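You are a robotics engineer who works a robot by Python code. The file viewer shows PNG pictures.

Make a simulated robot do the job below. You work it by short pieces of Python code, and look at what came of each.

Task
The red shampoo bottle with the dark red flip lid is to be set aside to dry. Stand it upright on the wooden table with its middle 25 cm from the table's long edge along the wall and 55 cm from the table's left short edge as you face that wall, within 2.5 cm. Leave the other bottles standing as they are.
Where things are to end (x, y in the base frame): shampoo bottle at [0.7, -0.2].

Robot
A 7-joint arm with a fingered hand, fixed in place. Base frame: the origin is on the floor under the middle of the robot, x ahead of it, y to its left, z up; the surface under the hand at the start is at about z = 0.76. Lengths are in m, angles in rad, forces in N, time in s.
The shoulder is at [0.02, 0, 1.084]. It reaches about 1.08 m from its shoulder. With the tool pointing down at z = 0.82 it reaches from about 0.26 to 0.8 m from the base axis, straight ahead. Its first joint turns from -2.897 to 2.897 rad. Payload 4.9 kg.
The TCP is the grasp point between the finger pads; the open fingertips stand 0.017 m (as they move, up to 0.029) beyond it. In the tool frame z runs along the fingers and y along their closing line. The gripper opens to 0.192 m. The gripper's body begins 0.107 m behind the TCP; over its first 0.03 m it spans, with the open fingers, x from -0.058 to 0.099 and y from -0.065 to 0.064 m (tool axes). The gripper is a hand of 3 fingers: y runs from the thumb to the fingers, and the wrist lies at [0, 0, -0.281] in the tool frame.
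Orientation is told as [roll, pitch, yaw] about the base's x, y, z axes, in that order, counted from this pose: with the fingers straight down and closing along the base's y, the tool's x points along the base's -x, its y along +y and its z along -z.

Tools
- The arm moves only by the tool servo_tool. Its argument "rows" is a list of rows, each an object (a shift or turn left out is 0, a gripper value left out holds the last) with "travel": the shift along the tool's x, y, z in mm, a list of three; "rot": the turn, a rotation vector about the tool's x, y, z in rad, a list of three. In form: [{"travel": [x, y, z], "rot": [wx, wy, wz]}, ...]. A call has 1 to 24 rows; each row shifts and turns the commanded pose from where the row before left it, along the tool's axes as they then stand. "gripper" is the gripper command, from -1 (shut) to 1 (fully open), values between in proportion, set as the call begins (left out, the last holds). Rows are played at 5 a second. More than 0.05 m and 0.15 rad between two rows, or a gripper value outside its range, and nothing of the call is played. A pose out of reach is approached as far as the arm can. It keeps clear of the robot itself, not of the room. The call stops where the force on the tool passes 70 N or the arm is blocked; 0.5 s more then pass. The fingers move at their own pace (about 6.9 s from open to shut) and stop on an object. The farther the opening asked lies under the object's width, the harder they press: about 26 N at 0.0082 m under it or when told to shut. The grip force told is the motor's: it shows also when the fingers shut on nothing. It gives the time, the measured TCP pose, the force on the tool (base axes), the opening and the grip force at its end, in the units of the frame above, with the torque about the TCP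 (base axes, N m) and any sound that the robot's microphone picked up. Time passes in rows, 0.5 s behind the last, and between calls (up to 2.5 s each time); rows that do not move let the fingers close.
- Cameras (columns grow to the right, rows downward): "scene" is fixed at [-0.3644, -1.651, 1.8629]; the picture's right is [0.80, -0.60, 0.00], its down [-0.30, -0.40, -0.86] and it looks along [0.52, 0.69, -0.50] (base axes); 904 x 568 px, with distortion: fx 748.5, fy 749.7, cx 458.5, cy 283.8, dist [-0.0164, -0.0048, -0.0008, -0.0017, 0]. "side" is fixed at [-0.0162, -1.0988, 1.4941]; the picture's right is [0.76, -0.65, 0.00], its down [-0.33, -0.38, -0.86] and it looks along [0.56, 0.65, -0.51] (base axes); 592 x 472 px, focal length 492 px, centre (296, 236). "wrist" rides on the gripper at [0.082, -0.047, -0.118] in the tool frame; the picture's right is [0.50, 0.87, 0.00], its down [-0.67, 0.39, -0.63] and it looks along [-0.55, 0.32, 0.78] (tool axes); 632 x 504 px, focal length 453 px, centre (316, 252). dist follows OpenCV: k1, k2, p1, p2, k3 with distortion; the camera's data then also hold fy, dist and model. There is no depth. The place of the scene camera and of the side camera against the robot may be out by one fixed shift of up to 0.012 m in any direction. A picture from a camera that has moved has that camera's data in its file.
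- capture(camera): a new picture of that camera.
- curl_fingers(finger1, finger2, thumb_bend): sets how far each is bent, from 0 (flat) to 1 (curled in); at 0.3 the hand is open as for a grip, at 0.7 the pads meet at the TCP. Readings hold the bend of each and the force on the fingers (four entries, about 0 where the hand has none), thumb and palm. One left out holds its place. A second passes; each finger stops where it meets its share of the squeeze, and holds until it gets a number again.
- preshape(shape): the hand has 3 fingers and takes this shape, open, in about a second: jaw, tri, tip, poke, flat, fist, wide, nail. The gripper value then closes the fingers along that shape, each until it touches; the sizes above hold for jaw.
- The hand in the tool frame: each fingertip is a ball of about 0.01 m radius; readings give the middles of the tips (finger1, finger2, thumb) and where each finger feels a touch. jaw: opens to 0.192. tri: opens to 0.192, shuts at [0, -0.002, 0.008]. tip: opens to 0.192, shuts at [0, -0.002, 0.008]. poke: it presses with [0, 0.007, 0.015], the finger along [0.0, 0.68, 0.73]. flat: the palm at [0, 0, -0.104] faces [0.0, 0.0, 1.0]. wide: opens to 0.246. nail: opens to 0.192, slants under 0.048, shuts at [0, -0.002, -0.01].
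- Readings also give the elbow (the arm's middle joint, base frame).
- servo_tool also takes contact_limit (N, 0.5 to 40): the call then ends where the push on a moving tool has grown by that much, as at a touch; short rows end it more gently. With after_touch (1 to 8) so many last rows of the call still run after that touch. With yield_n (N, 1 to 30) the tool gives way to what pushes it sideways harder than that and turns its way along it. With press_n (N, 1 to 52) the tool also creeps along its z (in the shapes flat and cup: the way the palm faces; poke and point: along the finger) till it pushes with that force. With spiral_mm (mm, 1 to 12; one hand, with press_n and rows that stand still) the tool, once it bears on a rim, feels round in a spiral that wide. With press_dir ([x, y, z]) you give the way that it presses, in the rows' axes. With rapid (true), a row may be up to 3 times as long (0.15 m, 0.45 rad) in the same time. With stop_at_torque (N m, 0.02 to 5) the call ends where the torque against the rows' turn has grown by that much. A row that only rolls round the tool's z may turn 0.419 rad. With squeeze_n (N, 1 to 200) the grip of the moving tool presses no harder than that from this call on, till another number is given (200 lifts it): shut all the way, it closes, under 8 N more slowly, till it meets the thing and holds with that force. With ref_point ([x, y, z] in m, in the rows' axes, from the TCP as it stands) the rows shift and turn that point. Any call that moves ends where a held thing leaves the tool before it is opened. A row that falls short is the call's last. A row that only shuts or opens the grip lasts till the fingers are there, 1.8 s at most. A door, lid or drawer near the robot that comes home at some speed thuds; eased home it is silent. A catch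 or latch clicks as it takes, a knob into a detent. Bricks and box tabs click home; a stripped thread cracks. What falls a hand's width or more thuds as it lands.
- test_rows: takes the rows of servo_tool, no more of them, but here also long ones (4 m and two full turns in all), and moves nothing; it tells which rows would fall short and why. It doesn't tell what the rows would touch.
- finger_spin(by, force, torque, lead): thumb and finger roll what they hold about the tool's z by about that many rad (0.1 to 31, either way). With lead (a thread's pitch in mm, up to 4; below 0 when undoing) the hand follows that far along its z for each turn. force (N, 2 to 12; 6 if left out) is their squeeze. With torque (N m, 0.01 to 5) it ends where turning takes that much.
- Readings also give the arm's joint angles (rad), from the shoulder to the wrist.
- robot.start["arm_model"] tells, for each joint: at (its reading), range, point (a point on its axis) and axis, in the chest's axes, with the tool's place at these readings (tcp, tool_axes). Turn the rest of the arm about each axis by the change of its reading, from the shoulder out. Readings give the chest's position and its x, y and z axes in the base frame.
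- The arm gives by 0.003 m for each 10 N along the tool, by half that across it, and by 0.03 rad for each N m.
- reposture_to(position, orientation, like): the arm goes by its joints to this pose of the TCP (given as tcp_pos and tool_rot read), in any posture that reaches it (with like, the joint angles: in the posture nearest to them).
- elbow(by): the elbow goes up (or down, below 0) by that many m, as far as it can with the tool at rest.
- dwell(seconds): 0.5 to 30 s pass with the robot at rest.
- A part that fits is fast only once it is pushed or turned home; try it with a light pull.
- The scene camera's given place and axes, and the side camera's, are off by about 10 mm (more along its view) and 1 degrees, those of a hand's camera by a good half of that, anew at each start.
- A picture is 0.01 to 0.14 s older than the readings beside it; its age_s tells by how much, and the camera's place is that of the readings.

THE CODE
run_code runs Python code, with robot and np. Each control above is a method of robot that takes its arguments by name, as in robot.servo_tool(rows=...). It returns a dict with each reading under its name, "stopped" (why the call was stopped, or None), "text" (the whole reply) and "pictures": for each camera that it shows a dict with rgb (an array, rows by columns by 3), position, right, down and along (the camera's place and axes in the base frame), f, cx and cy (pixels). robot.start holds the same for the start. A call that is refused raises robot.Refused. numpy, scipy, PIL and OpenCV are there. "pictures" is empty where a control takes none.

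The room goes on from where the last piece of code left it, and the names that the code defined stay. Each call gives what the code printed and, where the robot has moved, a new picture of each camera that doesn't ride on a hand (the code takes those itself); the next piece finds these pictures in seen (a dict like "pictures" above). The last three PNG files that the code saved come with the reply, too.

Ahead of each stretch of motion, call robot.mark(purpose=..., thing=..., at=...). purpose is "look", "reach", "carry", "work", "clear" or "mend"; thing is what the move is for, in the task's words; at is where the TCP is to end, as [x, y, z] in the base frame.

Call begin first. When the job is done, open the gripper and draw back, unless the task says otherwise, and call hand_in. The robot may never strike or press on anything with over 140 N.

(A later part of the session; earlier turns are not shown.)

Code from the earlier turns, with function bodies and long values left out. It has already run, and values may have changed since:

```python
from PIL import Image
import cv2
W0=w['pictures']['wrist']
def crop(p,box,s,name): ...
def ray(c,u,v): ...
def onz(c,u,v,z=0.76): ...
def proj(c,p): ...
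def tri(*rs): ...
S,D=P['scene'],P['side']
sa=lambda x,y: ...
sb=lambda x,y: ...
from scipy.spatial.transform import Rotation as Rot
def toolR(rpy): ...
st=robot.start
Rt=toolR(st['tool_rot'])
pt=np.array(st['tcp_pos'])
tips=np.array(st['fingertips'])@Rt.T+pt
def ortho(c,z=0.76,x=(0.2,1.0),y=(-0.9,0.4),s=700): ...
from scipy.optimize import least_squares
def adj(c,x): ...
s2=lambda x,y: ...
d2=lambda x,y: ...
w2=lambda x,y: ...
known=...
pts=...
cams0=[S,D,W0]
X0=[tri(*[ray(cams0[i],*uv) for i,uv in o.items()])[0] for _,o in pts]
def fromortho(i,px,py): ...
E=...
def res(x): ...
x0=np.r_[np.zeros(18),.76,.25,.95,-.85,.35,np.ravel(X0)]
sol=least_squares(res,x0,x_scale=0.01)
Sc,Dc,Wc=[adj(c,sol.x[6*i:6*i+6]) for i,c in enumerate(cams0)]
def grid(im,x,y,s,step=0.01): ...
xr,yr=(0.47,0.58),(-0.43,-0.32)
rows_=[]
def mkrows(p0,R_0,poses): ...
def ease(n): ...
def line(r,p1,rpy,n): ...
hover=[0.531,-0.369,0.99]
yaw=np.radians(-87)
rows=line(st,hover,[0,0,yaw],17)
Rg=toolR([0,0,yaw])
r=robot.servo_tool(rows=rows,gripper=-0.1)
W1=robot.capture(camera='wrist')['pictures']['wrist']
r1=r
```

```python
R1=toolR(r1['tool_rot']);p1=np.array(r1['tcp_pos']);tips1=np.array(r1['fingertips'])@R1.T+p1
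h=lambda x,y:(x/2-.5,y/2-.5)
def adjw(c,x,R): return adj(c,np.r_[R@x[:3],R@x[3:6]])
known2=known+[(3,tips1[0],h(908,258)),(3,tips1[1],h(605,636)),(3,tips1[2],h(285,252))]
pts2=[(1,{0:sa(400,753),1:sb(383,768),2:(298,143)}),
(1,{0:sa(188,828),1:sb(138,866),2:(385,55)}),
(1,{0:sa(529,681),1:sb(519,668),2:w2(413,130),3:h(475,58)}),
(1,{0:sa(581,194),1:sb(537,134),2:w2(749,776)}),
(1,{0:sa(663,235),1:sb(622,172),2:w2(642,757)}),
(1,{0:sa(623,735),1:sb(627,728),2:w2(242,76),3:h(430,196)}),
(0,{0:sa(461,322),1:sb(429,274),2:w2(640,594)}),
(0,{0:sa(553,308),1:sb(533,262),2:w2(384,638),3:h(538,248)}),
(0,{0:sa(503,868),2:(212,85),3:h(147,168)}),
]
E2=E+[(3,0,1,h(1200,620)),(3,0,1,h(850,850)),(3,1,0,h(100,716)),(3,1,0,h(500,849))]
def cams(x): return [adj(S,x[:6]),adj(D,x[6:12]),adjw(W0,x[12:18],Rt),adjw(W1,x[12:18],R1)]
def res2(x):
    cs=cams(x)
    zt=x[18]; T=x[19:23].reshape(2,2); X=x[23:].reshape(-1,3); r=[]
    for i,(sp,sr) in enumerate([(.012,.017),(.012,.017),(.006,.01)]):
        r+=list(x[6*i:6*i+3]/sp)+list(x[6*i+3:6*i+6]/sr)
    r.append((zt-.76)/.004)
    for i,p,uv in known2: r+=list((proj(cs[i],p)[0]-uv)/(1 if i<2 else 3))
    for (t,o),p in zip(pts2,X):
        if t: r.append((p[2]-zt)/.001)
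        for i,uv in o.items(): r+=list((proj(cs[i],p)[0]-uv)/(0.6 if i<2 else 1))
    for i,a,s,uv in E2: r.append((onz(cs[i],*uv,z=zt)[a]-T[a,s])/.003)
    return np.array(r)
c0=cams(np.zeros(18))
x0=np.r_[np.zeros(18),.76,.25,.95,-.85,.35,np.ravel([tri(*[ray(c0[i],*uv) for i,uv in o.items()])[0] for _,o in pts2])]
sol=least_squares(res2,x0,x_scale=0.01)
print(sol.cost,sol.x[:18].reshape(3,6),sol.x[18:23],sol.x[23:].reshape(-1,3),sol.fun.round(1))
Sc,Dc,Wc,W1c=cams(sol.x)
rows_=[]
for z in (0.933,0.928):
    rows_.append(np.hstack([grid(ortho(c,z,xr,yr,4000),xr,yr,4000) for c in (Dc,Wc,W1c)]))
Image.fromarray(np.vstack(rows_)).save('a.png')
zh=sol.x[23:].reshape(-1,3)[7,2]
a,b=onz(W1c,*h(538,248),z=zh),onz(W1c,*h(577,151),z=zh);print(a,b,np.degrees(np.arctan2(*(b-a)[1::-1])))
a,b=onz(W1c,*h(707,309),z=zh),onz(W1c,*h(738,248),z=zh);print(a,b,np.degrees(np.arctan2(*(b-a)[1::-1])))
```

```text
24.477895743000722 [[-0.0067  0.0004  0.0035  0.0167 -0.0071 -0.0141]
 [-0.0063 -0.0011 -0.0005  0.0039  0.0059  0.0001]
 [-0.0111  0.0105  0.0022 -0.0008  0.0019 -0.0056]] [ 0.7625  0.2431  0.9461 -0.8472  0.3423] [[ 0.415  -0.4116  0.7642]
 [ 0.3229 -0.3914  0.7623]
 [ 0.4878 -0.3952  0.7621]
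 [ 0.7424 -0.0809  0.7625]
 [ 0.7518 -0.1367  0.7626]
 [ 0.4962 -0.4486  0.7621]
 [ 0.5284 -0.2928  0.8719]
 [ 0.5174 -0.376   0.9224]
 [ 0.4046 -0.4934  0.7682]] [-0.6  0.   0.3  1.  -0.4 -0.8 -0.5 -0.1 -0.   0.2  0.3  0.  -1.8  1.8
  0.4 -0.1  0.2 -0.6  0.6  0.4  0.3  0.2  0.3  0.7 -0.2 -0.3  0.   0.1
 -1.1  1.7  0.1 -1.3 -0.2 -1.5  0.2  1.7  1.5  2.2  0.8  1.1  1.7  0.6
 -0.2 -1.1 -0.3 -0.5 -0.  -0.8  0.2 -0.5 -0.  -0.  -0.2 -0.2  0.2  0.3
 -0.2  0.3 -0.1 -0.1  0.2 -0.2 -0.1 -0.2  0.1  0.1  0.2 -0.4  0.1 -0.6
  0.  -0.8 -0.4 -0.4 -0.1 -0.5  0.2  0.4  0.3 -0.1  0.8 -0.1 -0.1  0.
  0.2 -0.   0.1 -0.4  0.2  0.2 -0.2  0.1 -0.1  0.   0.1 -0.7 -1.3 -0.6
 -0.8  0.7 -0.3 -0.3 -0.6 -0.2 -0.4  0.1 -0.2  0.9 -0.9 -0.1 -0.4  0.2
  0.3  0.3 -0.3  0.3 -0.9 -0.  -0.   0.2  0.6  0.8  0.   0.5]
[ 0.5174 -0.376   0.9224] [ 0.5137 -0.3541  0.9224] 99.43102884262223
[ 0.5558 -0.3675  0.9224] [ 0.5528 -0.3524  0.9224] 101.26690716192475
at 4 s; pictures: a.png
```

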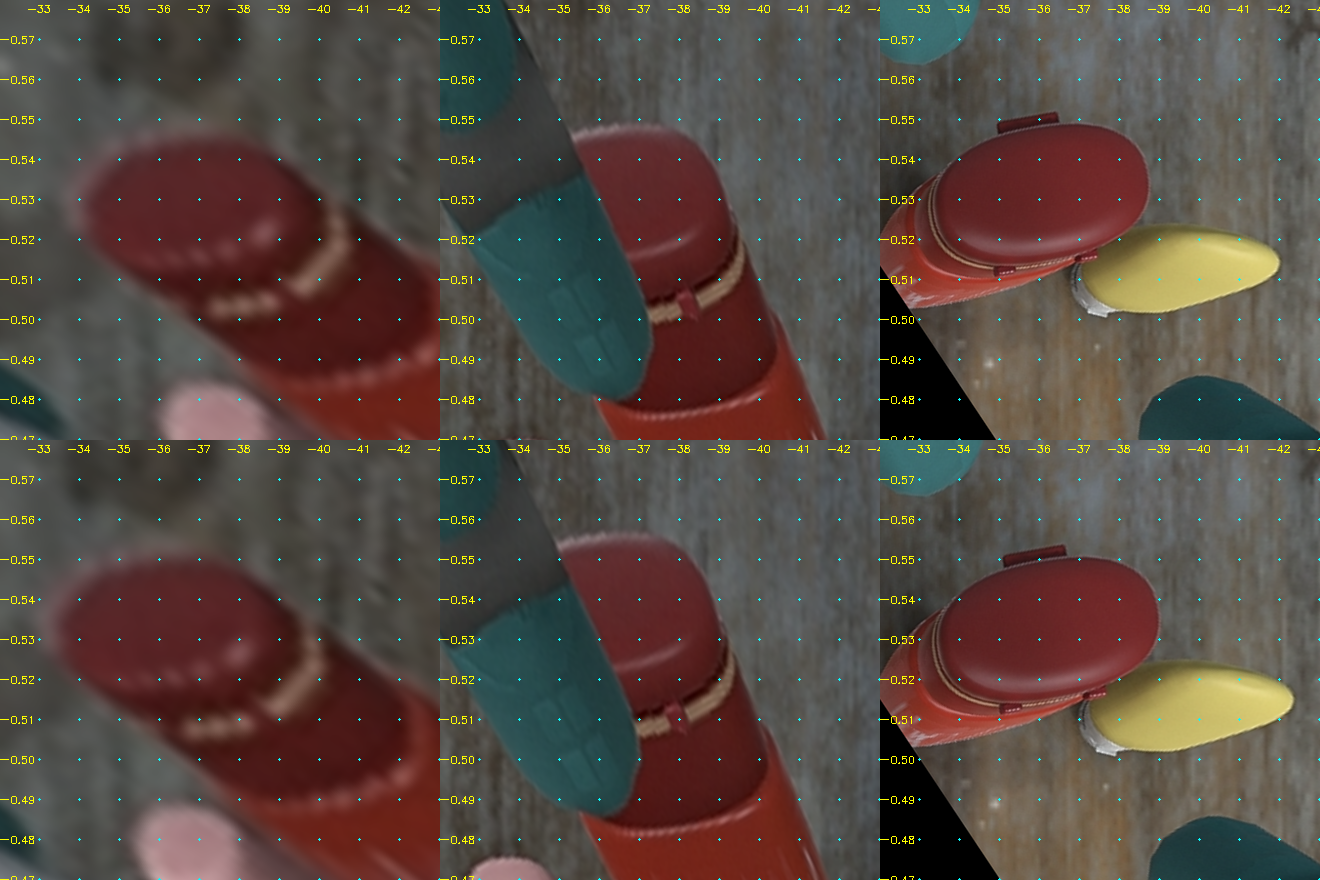

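```python
yaw=np.radians(-80); grasp=[0.535,-0.362,0.893]
robot.mark(purpose='reach',thing='red shampoo bottle',at=grasp)
r=robot.servo_tool(rows=line(r1,grasp,[0,0,yaw],8))
print(r['text'])
if r['stopped'] is None and np.linalg.norm(r['contact_force'])<3 and max(r['finger forces'])<1:
    W2=robot.capture(camera='wrist')['pictures']['wrist']
    r=robot.servo_tool(rows=[{}]*3,gripper=-1,squeeze_n=18)
    print(r['text'])
r2=r
W3=robot.capture(camera='wrist')['pictures']['wrist']
Image.fromarray(np.hstack([W2['rgb'],W3['rgb']])).save('a.png')
crop(robot.capture(camera='side')['pictures']['side'],(200,180,350,340),6,'b.png')
```

```text
time: 5.8
tcp_pos: [0.5349, -0.3611, 0.8915]
tool_rot: [-0.001, -0.003, -1.403]
contact_force: [-0.5, -0.6, 1.2]
torque: [-0.01, 0.0, 0.0]
gripper_width: 0.0852
grip_force: 0.0
shape: jaw
bend: [0.52, 0.52, 0.52]
finger forces: [0.1, 0.0, 0.1, 0.0, 0.1, 0.0]
fingertips: [[0.0461, 0.0268, 0.0075], [-0.0465, 0.0253, 0.0078], [-0.0001, -0.0531, 0.0081]]
joint angles: [0.501, 0.485, 0.283, 1.318, -0.002, 1.056, -0.668]
elbow: [0.2274, -0.115, 1.3463]
joints allow a turn about the tool's z of: [3.665, -2.269]
chest position: [0.0001, 0.0004, 1.0837]
chest axes: [[1.0, -0.0002, -0.0001], [0.0002, 1.0, 0.0], [0.0001, 0.0, 1.0]]
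time: 8.1
tcp_pos: [0.5345, -0.3611, 0.8911]
tool_rot: [-0.003, -0.002, -1.403]
contact_force: [-0.7, -0.4, 0.4]
mean force: [0.03, 0.05, 0.32]
torque: [0.02, 0.0, 0.03]
gripper_width: 0.0446
grip_force: 17.9
shape: jaw
bend: [0.61, 0.61, 0.61]
finger forces: [13.1, 13.8, 0.1, 0.0, 16.6, 0.0]
fingertips: [[0.0276, 0.0165, 0.0074], [-0.0266, 0.0164, 0.0067], [-0.0003, -0.0306, 0.0071]]
touch: [[0.0243, 0.0101, 0.0064], [-0.0235, 0.0107, 0.0068], [0.0006, -0.0233, 0.0065]]
joint angles: [0.501, 0.485, 0.283, 1.319, -0.002, 1.054, -0.668]
elbow: [0.2274, -0.115, 1.3463]
joints allow a turn about the tool's z of: [3.665, -2.269]
chest position: [0.0001, 0.0004, 1.0837]
chest axes: [[1.0, -0.0002, -0.0001], [0.0002, 1.0, 0.0], [0.0001, 0.0, 1.0]]
at 8 s; pictures: scene, side, a.png, b.png
```

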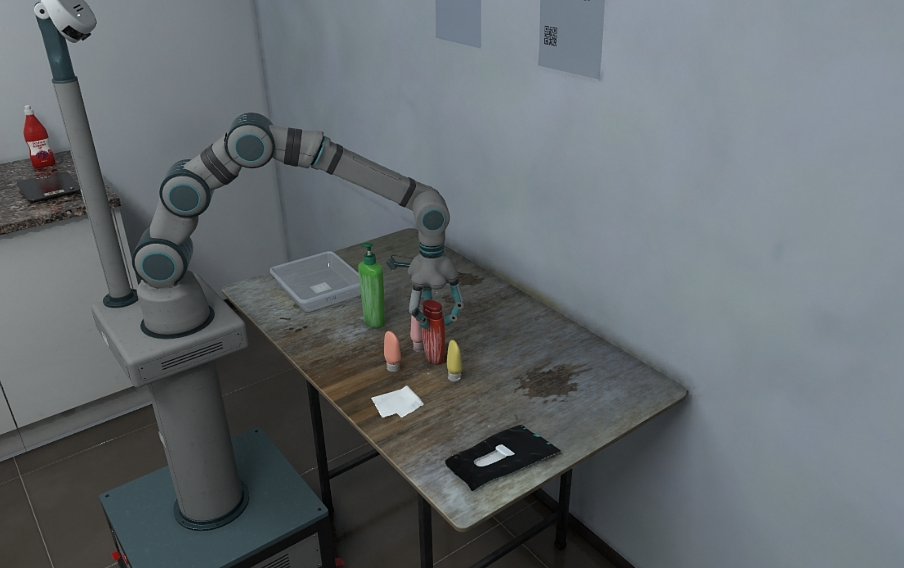

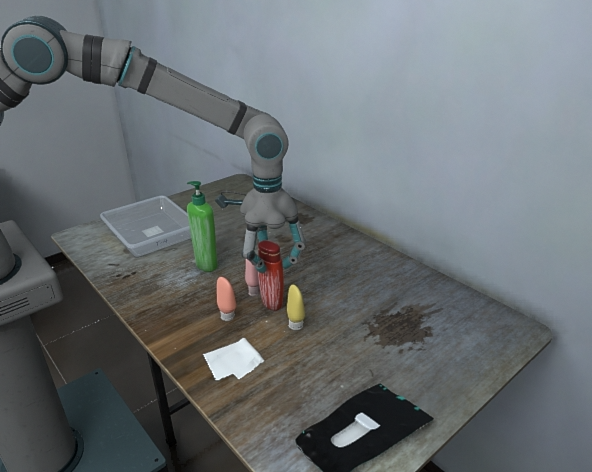

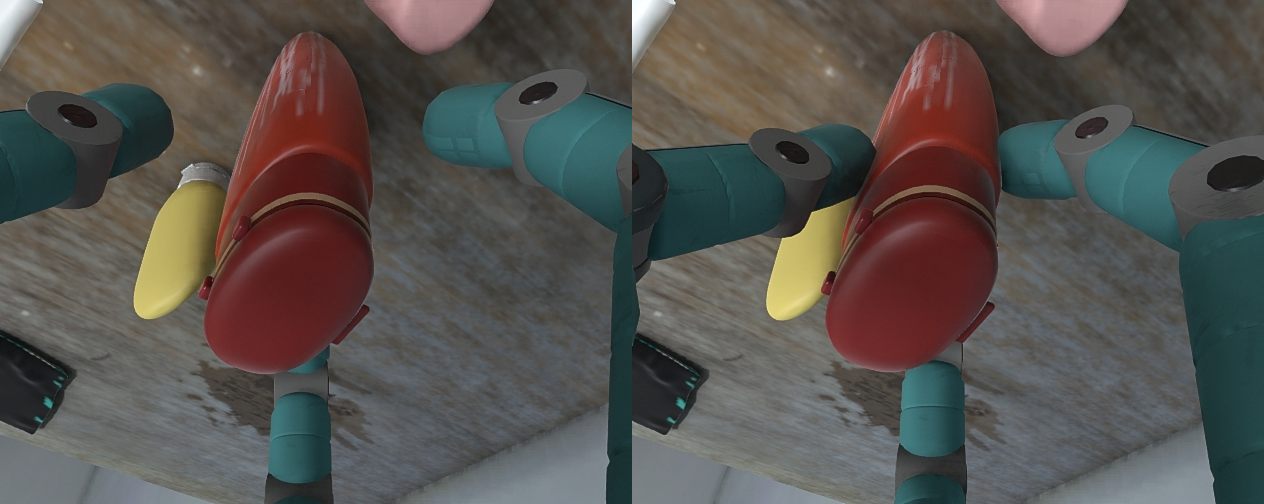

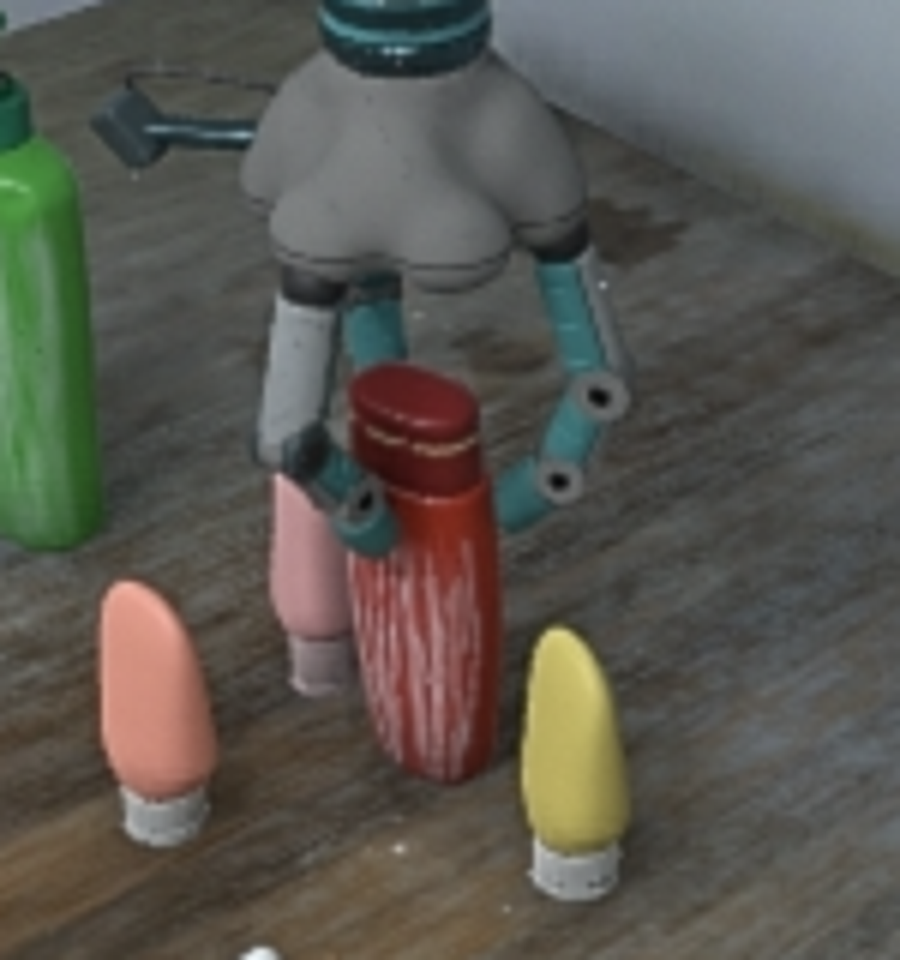

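```python
place=[0.704,-0.1993,0.891]
robot.mark(purpose='carry',thing='red shampoo bottle',at=place)
r=robot.servo_tool(rows=line(r2,np.array(r2['tcp_pos'])+[0,0,0.03],r2['tool_rot'],5))
print(r['text']); r3=r
W4=robot.capture(camera='wrist')['pictures']['wrist']
Image.fromarray(np.hstack([W3['rgb'],W4['rgb']])).save('a.png')
crop(robot.capture(camera='side')['pictures']['side'],(200,180,350,340),6,'b.png')
```

```text
time: 9.6
tcp_pos: [0.534, -0.3625, 0.9226]
tool_rot: [-0.003, -0.002, -1.403]
contact_force: [-0.2, 0.1, -0.9]
torque: [0.01, 0.0, 0.02]
gripper_width: 0.0428
grip_force: 17.9
shape: jaw
bend: [0.66, 0.66, 0.61]
finger forces: [11.7, 10.3, 0.1, 0.0, 23.4, 0.1]
fingertips: [[0.017, 0.0147, 0.0043], [-0.0165, 0.0136, 0.0051], [-0.0004, -0.0355, 0.009]]
touch: [[0.016, 0.0073, 0.0049], [-0.015, 0.0075, 0.0047], [-0.0002, -0.0278, 0.0081]]
joint angles: [0.503, 0.459, 0.262, 1.312, -0.002, 1.11, -0.67]
elbow: [0.2223, -0.1143, 1.3559]
joints allow a turn about the tool's z of: [3.665, -2.269]
chest position: [0.0001, 0.0004, 1.0837]
chest axes: [[1.0, -0.0002, -0.0001], [0.0002, 1.0, 0.0], [0.0001, 0.0, 1.0]]
at 10 s; pictures: scene, side, a.png, b.png
```

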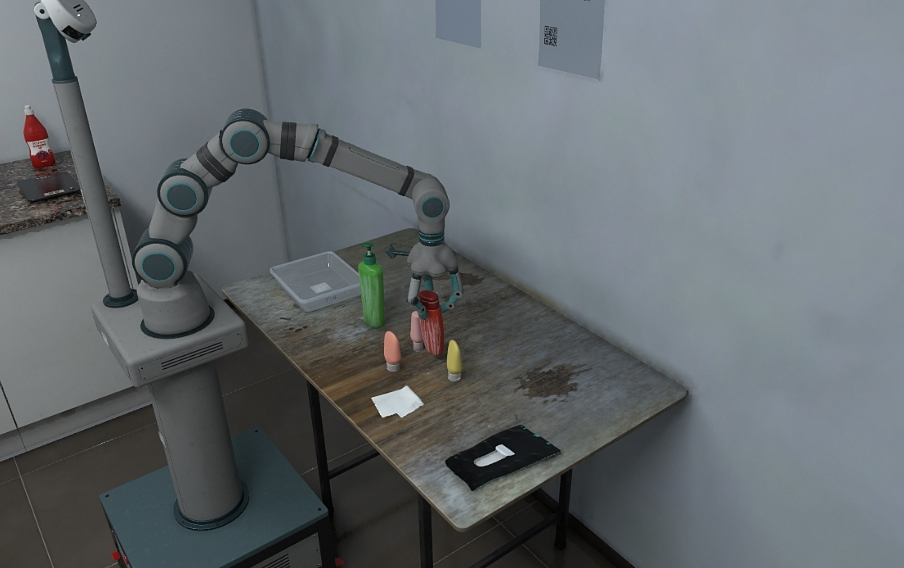

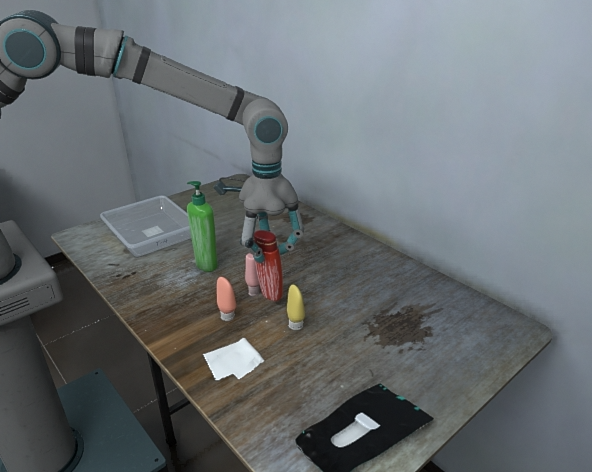

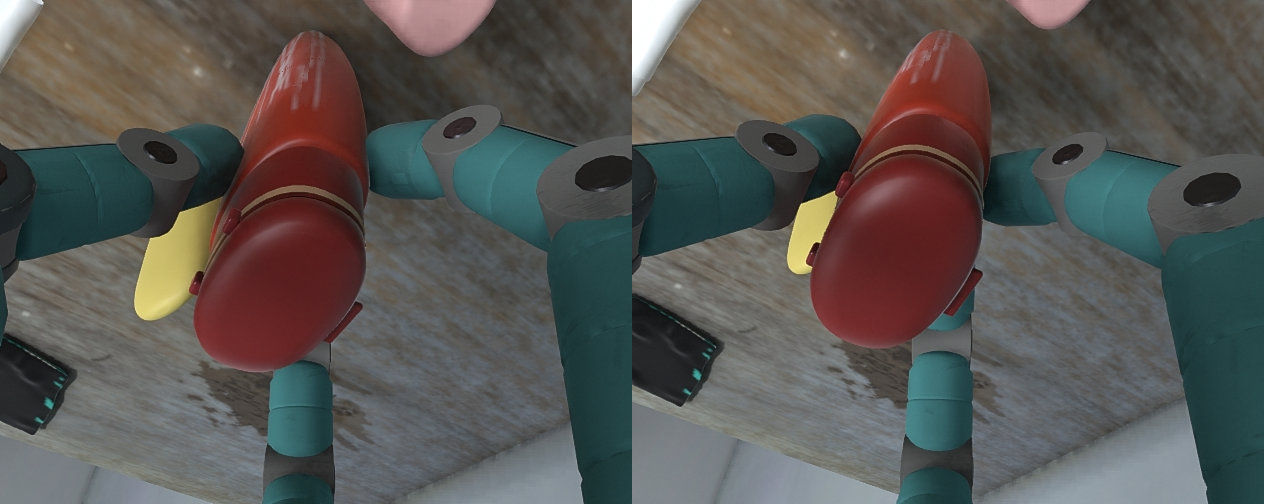

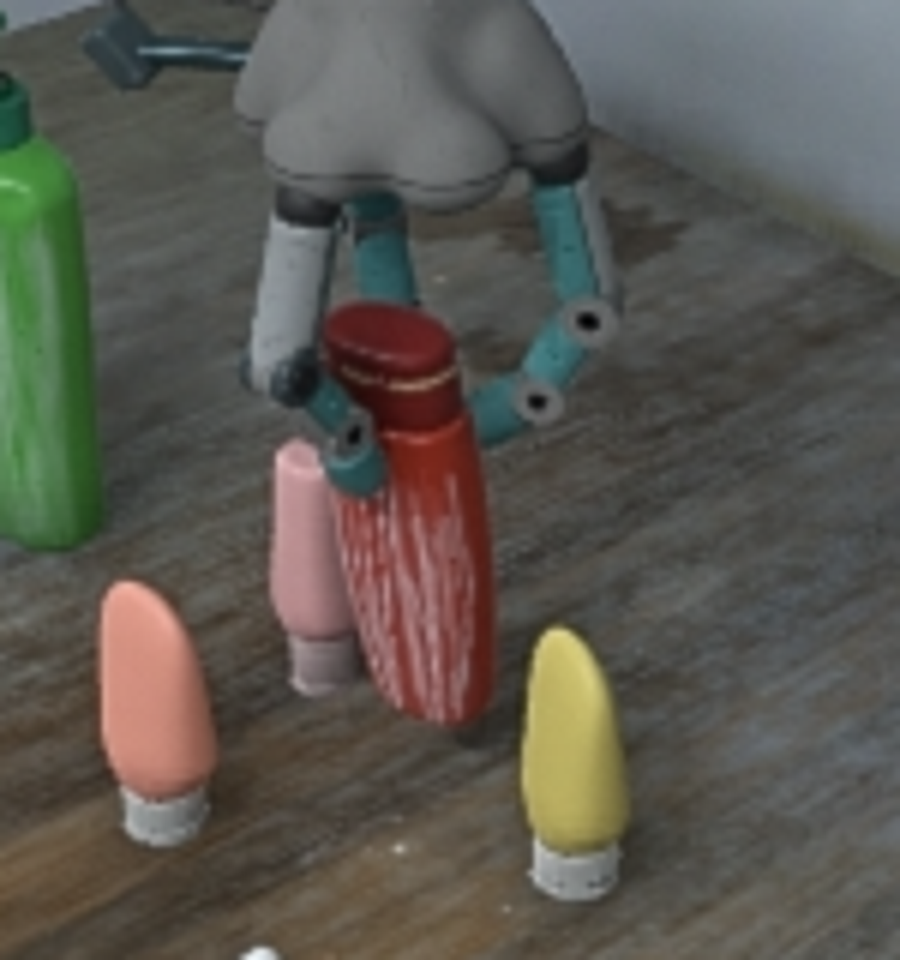

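```python
xw=sol.x[12:18]
def wc(W,r): return adjw(W,xw,toolR(r['tool_rot']))
def fx(c,i): return adj(c,sol.x[6*i:6*i+6])
W2c=wc(W2,r2);W3c=wc(W3,r2);W4c=wc(W4,r3)
D4=fx(seen['side'],1);S4=fx(seen['scene'],0)
def redmask(c,center,s):
    im=cv2.resize(c['rgb'],None,fx=s,fy=s,interpolation=cv2.INTER_CUBIC).astype(float)
    R_,G,B=im[...,0],im[...,1],im[...,2]
    m=((R_-G)>0.40*R_)&(R_>35)&(G<95)
    m2=((R_-G)>0.36*R_)&(R_>35)
    return im,m
zs=np.array([0,.004,.02,.05,.08,.11,.135,.142,.16,.168,.172])
def model(sh):
    a,b=sh[:11],sh[11:22];t=np.linspace(0,2*np.pi,72,endpoint=False);e=2/sh[22]
    cx,sy=np.sign(np.cos(t))*abs(np.cos(t))**e,np.sign(np.sin(t))*abs(np.sin(t))**e
    return np.concatenate([np.stack([b[i]*cx,a[i]*sy,np.full(72,zs[i])],1) for i in range(11)])
sh0=np.r_[[.019,.022,.027,.031,.033,.032,.030,.028,.027,.026,.021],[.012,.015,.018,.020,.0205,.020,.019,.0175,.017,.0165,.012],2.3]
def posed(sh,q): return model(sh)@Rot.from_euler('xyz',q[3:]).as_matrix().T+q[:3]
from scipy.spatial import ConvexHull
def sdist(c,X,uv):
    H=ConvexHull(proj(c,X)).equations
    return (uv@H[:,:2].T+H[:,2]).max(1)
def contour(c,X,s,tol):
    im,m=redmask(c,None,s)
    hull=cv2.convexHull(((proj(c,X)+.5)*s-.5).astype(np.int32))
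    roi=np.zeros(m.shape,np.uint8);cv2.fillConvexPoly(roi,hull,1)
    k=int(tol*s)*2+1;roi=cv2.dilate(roi,np.ones((k,k),np.uint8))
    m=cv2.morphologyEx((m&(roi>0)).astype(np.uint8),cv2.MORPH_CLOSE,np.ones((9,9),np.uint8))
    cn=max(cv2.findContours(m,cv2.RETR_EXTERNAL,cv2.CHAIN_APPROX_NONE)[0],key=cv2.contourArea)[:,0]
    H=ConvexHull(cn).equations; on=(cn@H[:,:2].T+H[:,2]).max(1)>-0.5*s-0.5
    teal=cv2.dilate(((im[...,1]-im[...,0])>18).astype(np.uint8),np.ones((15,15),np.uint8))
    cn=cn[on&(teal[cn[:,1],cn[:,0]]==0)][::4]
    return (cn+.5)/s-.5
def show(views,X,name):
    out=[]
    for c,uv in views:
        p=proj(c,X);mid=(p.max(0)+p.min(0))/2;sc=520/(p.max(0)-p.min(0)).max()
        M=np.array([[sc,0,200-sc*mid[0]],[0,sc,300-sc*mid[1]]])
        im=cv2.warpAffine(c['rgb'],M,(400,600),flags=cv2.INTER_CUBIC)
        cv2.polylines(im,[cv2.convexHull((p*sc+M[:,2]).astype(np.int32))],True,(0,255,0),1)
        for u in uv*sc+M[:,2]: cv2.circle(im,tuple(int(v) for v in u),1,(255,255,0),-1)
        out.append(im)
    Image.fromarray(np.hstack(out)).save(name)
q0=np.array([.532,-.362,.761,0,0,np.radians(10)])
V0=[(c,contour(c,posed(sh0,q0),s,t)) for c,s,t in[(Sc,4,2),(Dc,4,2),(Wc,1,10),(W1c,1,15),(W2c,1,20)]]
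def rs(x):
    q=np.r_[x[:3],0,0,x[3]];X=posed(x[4:],q)
    return np.concatenate([sdist(c,X,uv)/(0.5 if i<2 else 1.5) for i,(c,uv) in enumerate(V0)]+[(x[4:26]-sh0[:22])/.0006,[(x[26]-2.3)/.05]])
f=least_squares(rs,np.r_[q0[:3],q0[5],sh0],loss='soft_l1',x_scale=np.r_[[.01]*3,.1,[.01]*22,1])
sh=f.x[4:];qi=np.r_[f.x[:3],0,0,f.x[3]];print(qi,sh)
show(V0,posed(sh,qi),'a.png')
def fitpose(cs,q,name):
    for it in range(2):
        V=[(c,contour(c,posed(sh,q),*((1,25) if c['f']==453 else (4,3)))) for c in cs]
        g=least_squares(lambda q:np.concatenate([sdist(c,posed(sh,q),uv)/(1.5 if c['f']==453 else .5) for c,uv in V]),q,loss='cauchy',x_scale=[.01]*3+[.1]*3);q=g.x
    show(V,posed(sh,q),name);print('base',q[:3],'rpy deg',np.degrees(q[3:]));return q
fitpose([Sc,Dc,W2c],qi,'b.png')
q4=fitpose([S4,D4,W4c],qi+[.004,0,.031,0,-.075,0],'b.png')
```

```text
[ 0.5314 -0.3638  0.7615  0.      0.      0.1562] [0.0182 0.0227 0.026  0.03   0.032  0.0319 0.0294 0.028  0.0268 0.025
 0.0196 0.0108 0.0149 0.0168 0.0183 0.0192 0.0196 0.0191 0.0175 0.0169
 0.0176 0.0118 2.329 ]
base [ 0.5324 -0.3639  0.7615] rpy deg [-0.2274 -0.673   9.071 ]
base [ 0.5326 -0.3651  0.7925] rpy deg [-2.0109 -4.1778  6.7255]
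at 10 s; pictures: a.png, b.png
```

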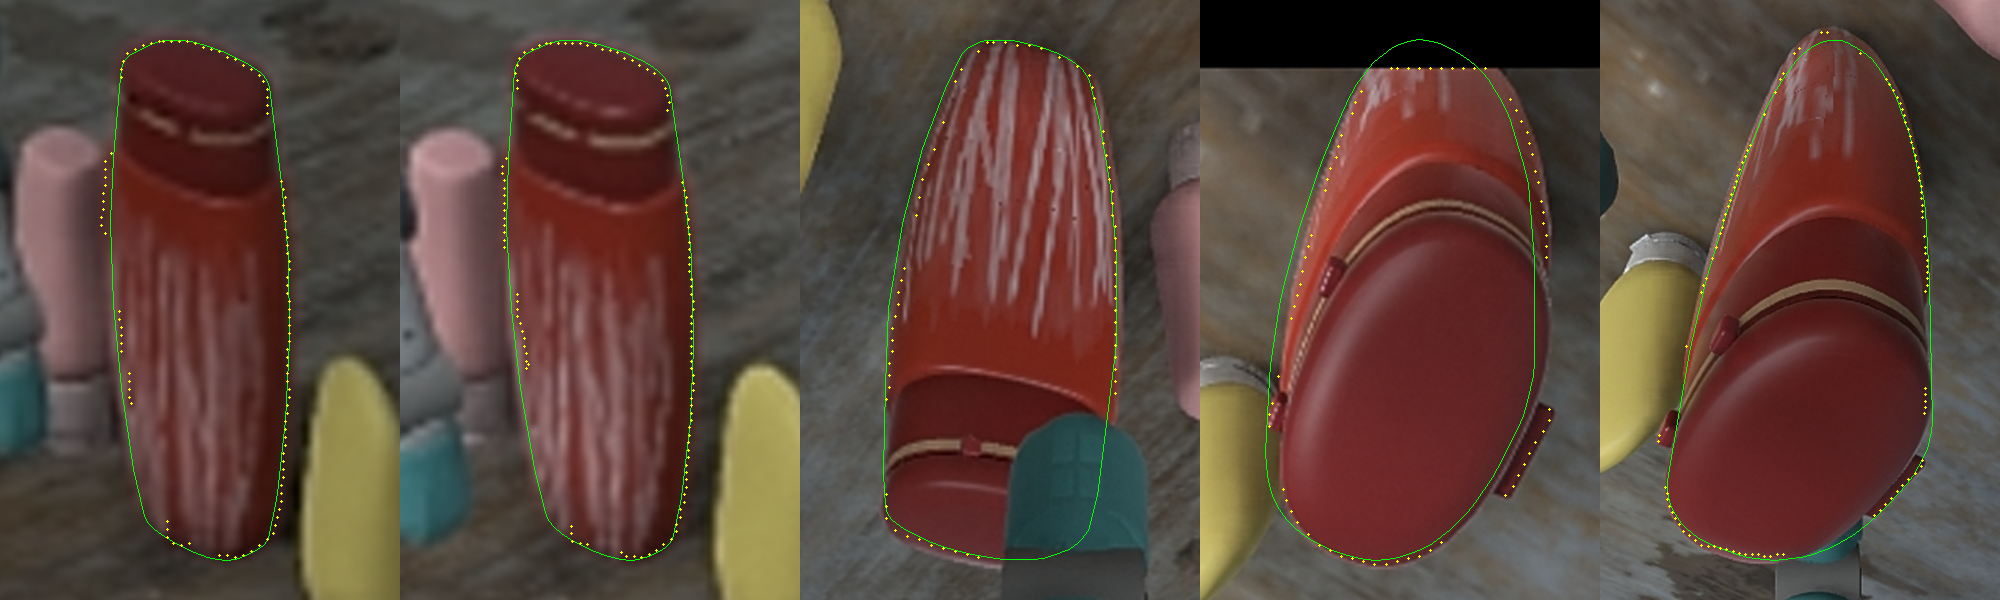

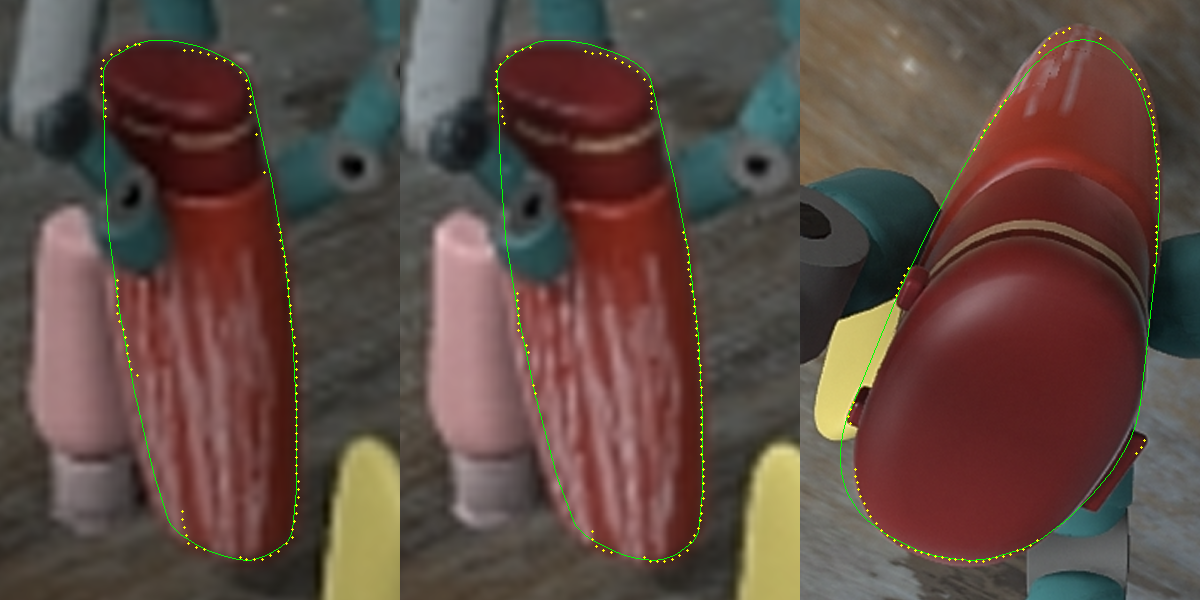

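```python
Rb=Rot.from_euler('xyz',np.radians([-1.85,-3.7,6.7])).as_matrix()
up=Rb[:,2];ax=np.cross(up,[0,0,1]);rv=ax/np.linalg.norm(ax)*np.arcsin(np.linalg.norm(ax))
p3=np.array(r3['tcp_pos']);R3=toolR(r3['tool_rot'])
b0=q4[:3];off=R3.T@(b0-p3)
C=[b0,np.array([0.62,-0.36,0.81]),np.array([0.69,-0.22,0.815]),np.array([0.70,-0.20,0.777])]
poses=[]
for s in ease(15):
    b=(1-s)**3*C[0]+3*s*(1-s)**2*C[1]+3*s*s*(1-s)*C[2]+s**3*C[3]
    R=Rot.from_rotvec(rv*s).as_matrix()@R3
    poses.append((b-R@off,R))
rows=mkrows(p3,R3,poses)
t=robot.test_rows(rows=rows)['text'];print(t,poses[-1][0])
if t.startswith('every row'):
    robot.mark(purpose='carry',thing='red shampoo bottle',at=(poses[-1][0]-[0,0,0.016]).round(4).tolist())
    r=robot.servo_tool(rows=rows);print(r['text']);r5=r
    W5=robot.capture(camera='wrist')['pictures']['wrist']
    D5=fx(robot.capture(camera='side')['pictures']['side'],1);S5=fx(robot.capture(camera='scene')['pictures']['scene'],0)
    Image.fromarray(np.hstack([W4['rgb'],W5['rgb']])).save('a.png')
    q5=fitpose([S5,D5,wc(W5,r5)],np.r_[C[3],0,0,0.12],'b.png')
```

```text
every row is in reach
fingertips at the last pose, as now bent (base frame): [[0.722, -0.18, 0.903], [0.727, -0.214, 0.902], [0.675, -0.205, 0.9]] [ 0.7102 -0.2006  0.9067]
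time: 12.9
tcp_pos: [0.7118, -0.2001, 0.9072]
tool_rot: [-0.063, 0.035, -1.402]
contact_force: [0.8, 0.4, -1.2]
torque: [-0.02, -0.03, -0.03]
gripper_width: 0.043
grip_force: 17.9
shape: jaw
bend: [0.66, 0.66, 0.6]
finger forces: [12.5, 9.8, 0.1, 0.0, 24.7, 0.0]
fingertips: [[0.0187, 0.0136, 0.004], [-0.018, 0.0142, 0.0033], [-0.0004, -0.0355, 0.009]]
touch: [[0.0162, 0.0071, 0.0049], [-0.0159, 0.0072, 0.006], [0.0009, -0.0291, 0.0074]]
joint angles: [0.19, 0.918, 0.101, 0.803, 0.01, 1.391, -0.361]
elbow: [0.3324, -0.0596, 1.2554]
joints allow a turn about the tool's z of: [3.316, -2.618]
chest position: [0.0001, 0.0004, 1.0837]
chest axes: [[1.0, -0.0002, -0.0001], [0.0002, 1.0, 0.0], [0.0001, 0.0, 1.0]]
base [ 0.6985 -0.2014  0.7765] rpy deg [-0.4647  0.4074  3.2806]
at 13 s; pictures: scene, side, a.png, b.png
```

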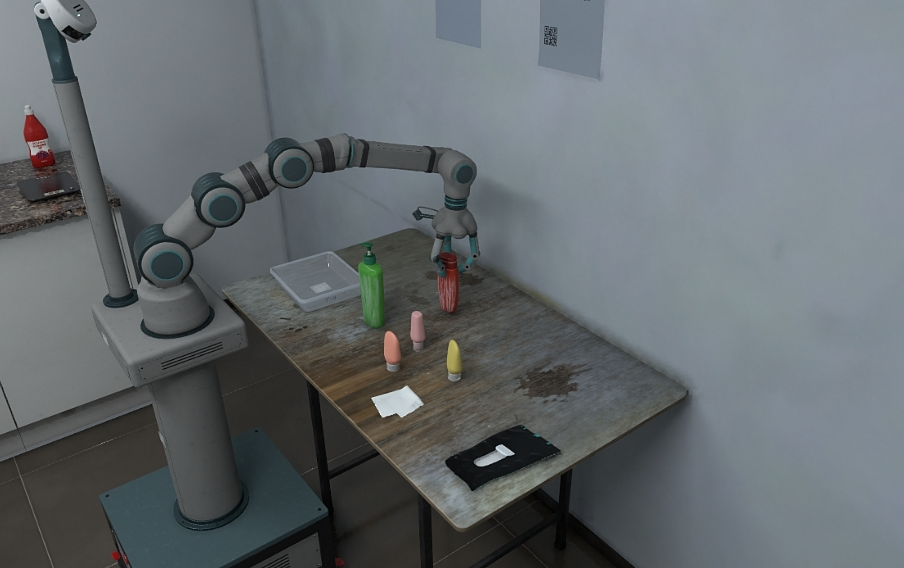

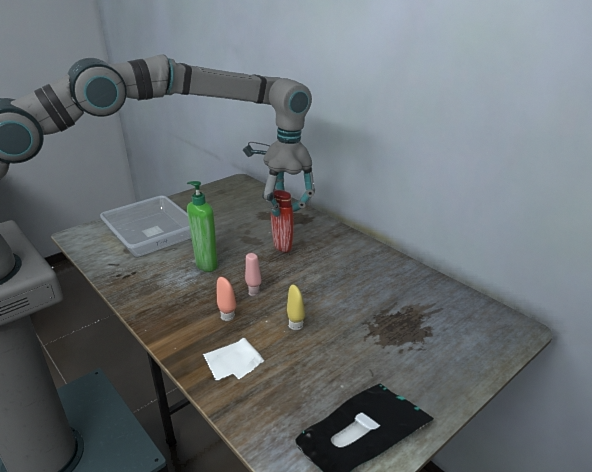

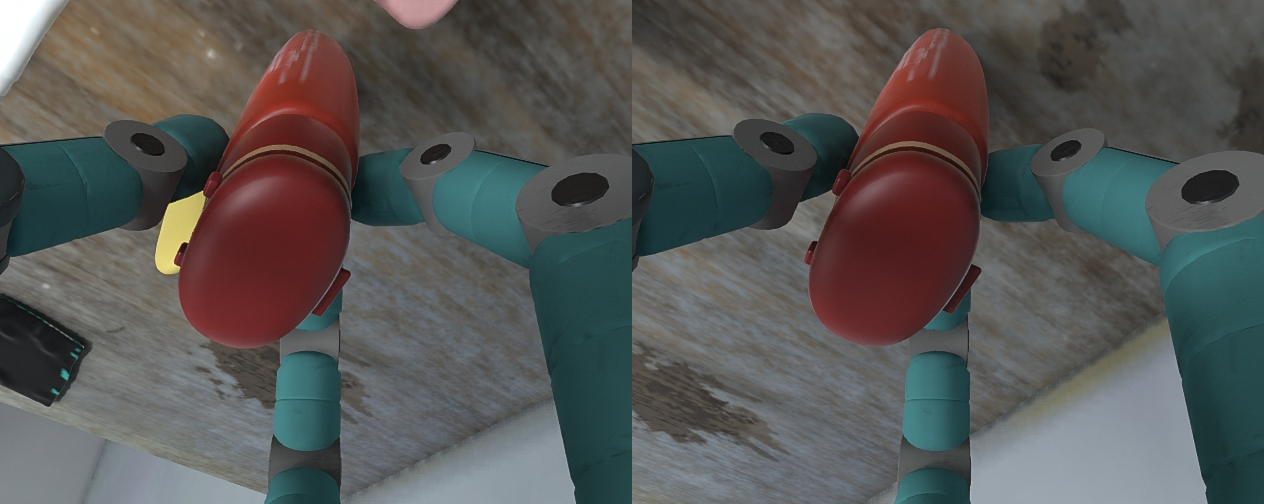

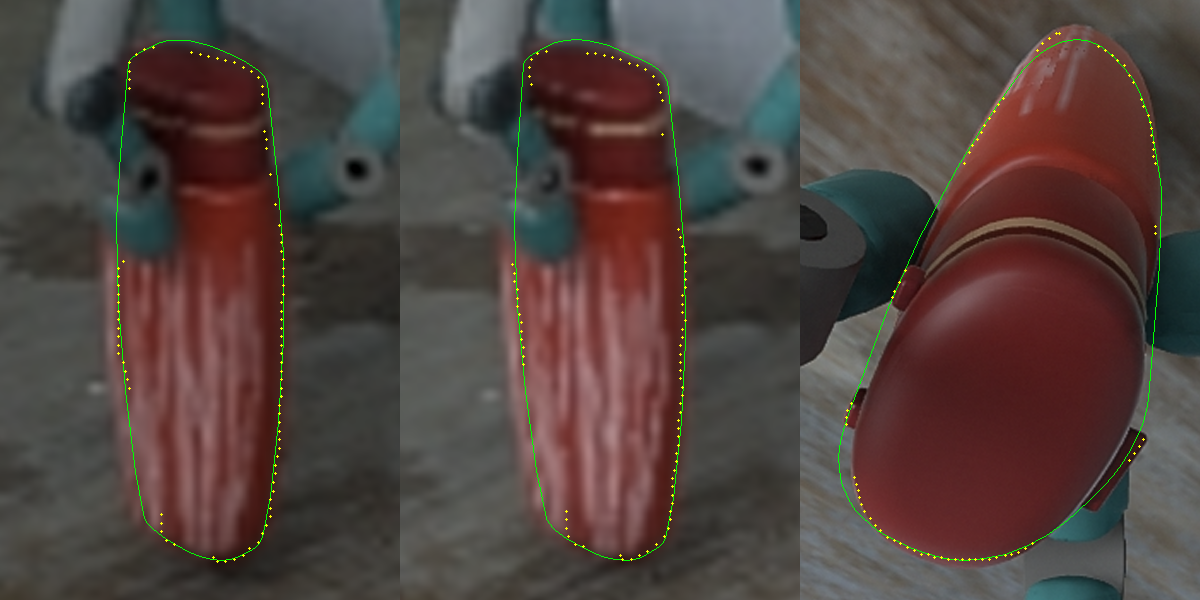

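```python
p5=np.array(r5['tcp_pos']);R5=toolR(r5['tool_rot'])
dz=np.cumsum([3,4,4,2.5,1.5,1.5,1,1,1,1,1])/1000
r=robot.servo_tool(rows=mkrows(p5,R5,[(p5-[0,0,d],R5) for d in dz]),contact_limit=3);print(r['text']);r6=r
W6=robot.capture(camera='wrist')['pictures']['wrist']
D6=fx(robot.capture(camera='side')['pictures']['side'],1);S6=fx(robot.capture(camera='scene')['pictures']['scene'],0)
Image.fromarray(np.hstack([W5['rgb'],W6['rgb']])).save('a.png')
q6=fitpose([S6,D6,wc(W6,r6)],np.r_[.7,-.2,.762,0,0,0.12],'b.png')
```

```text
time: 14.9
tcp_pos: [0.7104, -0.2002, 0.8935]
tool_rot: [-0.063, 0.035, -1.402]
contact_force: [0.2, 0.3, -1.2]
torque: [0.0, -0.03, -0.01]
gripper_width: 0.0436
grip_force: 18.1
shape: jaw
bend: [0.66, 0.66, 0.6]
finger forces: [12.5, 10.0, 0.0, 0.1, 24.7, 0.1]
fingertips: [[0.0187, 0.0136, 0.004], [-0.018, 0.0142, 0.0033], [-0.0007, -0.0351, 0.0077]]
touch: [[0.0165, 0.0079, 0.0048], [-0.0163, 0.0071, 0.0049], [0.0011, -0.0285, 0.008]]
joint angles: [0.19, 0.922, 0.113, 0.813, 0.01, 1.365, -0.361]
elbow: [0.3335, -0.062, 1.2531]
joints allow a turn about the tool's z of: [3.316, -2.618]
chest position: [0.0001, 0.0004, 1.0837]
chest axes: [[1.0, -0.0002, -0.0001], [0.0002, 1.0, 0.0], [0.0001, 0.0, 1.0]]
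stopped in row 7: the force on the tool changed by as much as was asked; the commanded pose now lies on the row's line, as far along as the tool got
base [ 0.6973 -0.1983  0.7611] rpy deg [0.737  0.646  6.6579]
at 15 s; pictures: scene, side, a.png, b.png
```

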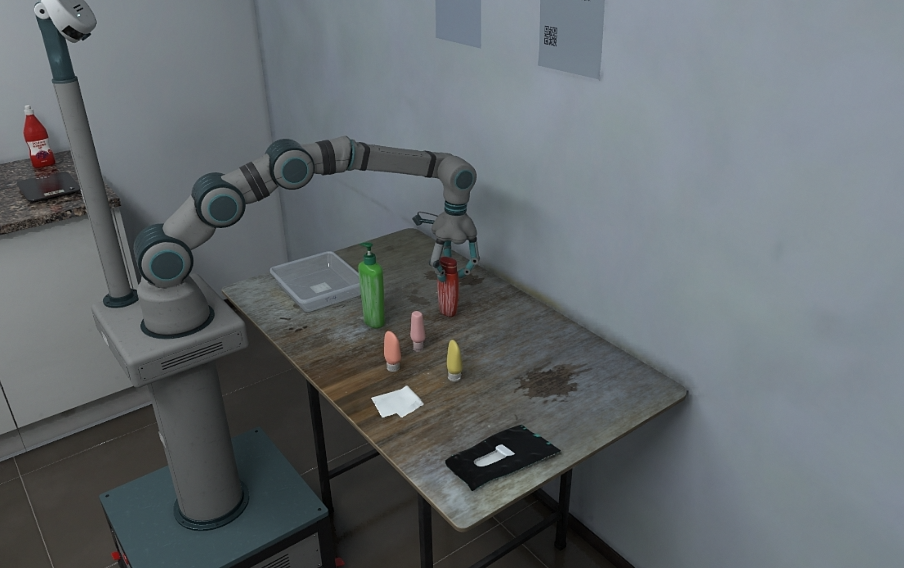

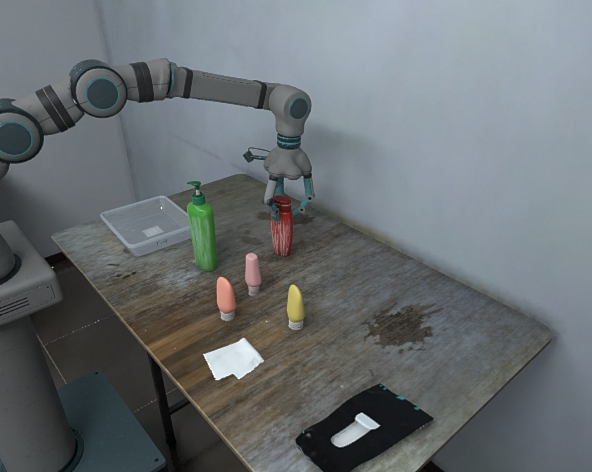

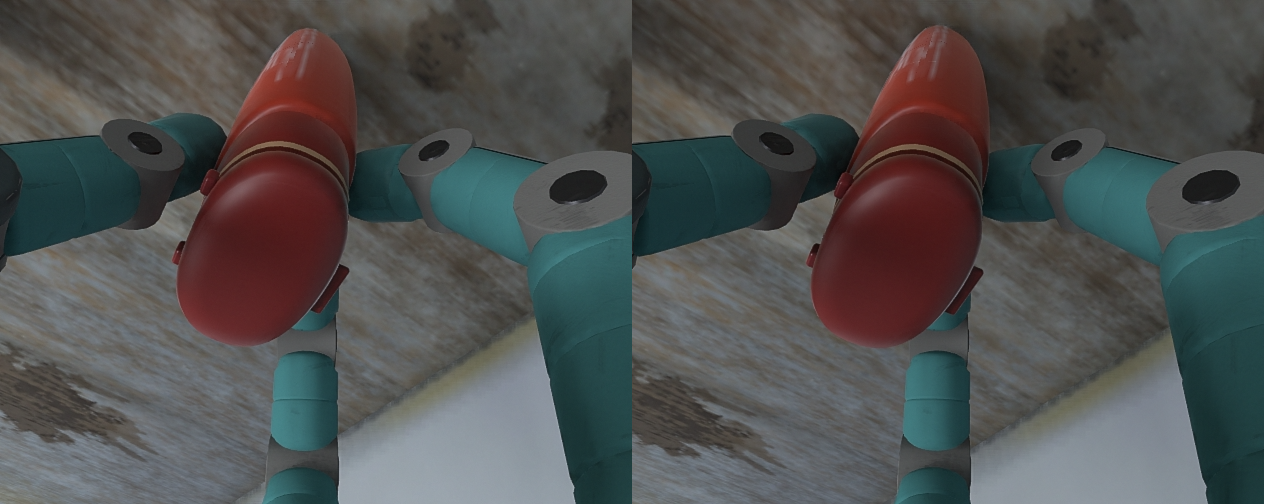

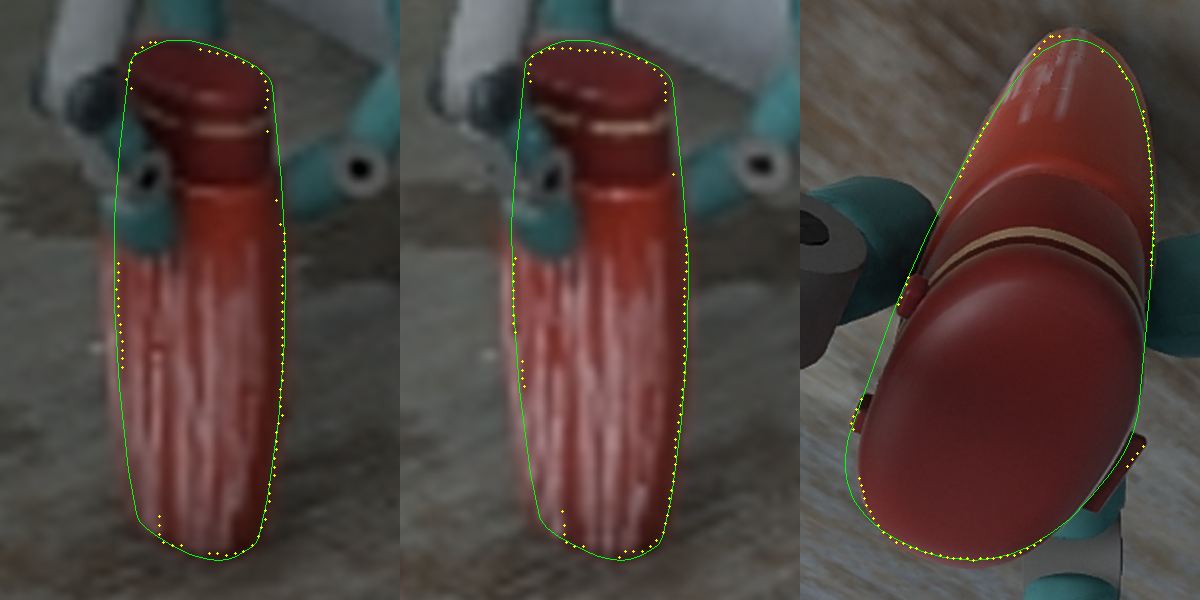

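```python
robot.mark(purpose='clear',thing='red shampoo bottle',at=[0.70,-0.2,1.05])
r=robot.servo_tool(rows=[{}]*3,gripper=0.1);print(r['text']);r7=r
W7=robot.capture(camera='wrist')['pictures']['wrist']
Image.fromarray(np.hstack([W6['rgb'],W7['rgb']])).save('a.png')
```

```text
time: 16.6
tcp_pos: [0.7105, -0.2002, 0.8932]
tool_rot: [-0.063, 0.035, -1.402]
contact_force: [-0.3, 0.2, -1.3]
mean force: [-0.09, -0.04, 0.09]
torque: [0.02, -0.02, 0.0]
gripper_width: 0.1053
grip_force: 0.1
shape: jaw
bend: [0.48, 0.48, 0.48]
finger forces: [0.0, 0.1, 0.0, 0.1, 0.0, 0.1]
fingertips: [[0.0545, 0.0317, 0.0083], [-0.0524, 0.0312, 0.0072], [0.0001, -0.0622, 0.009]]
joint angles: [0.19, 0.922, 0.115, 0.813, 0.01, 1.363, -0.361]
elbow: [0.3336, -0.0604, 1.2497]
joints allow a turn about the tool's z of: [3.316, -2.618]
chest position: [0.0001, 0.0004, 1.0837]
chest axes: [[1.0, -0.0002, -0.0001], [0.0002, 1.0, 0.0], [0.0001, 0.0, 1.0]]
at 17 s; pictures: scene, side, a.png
```

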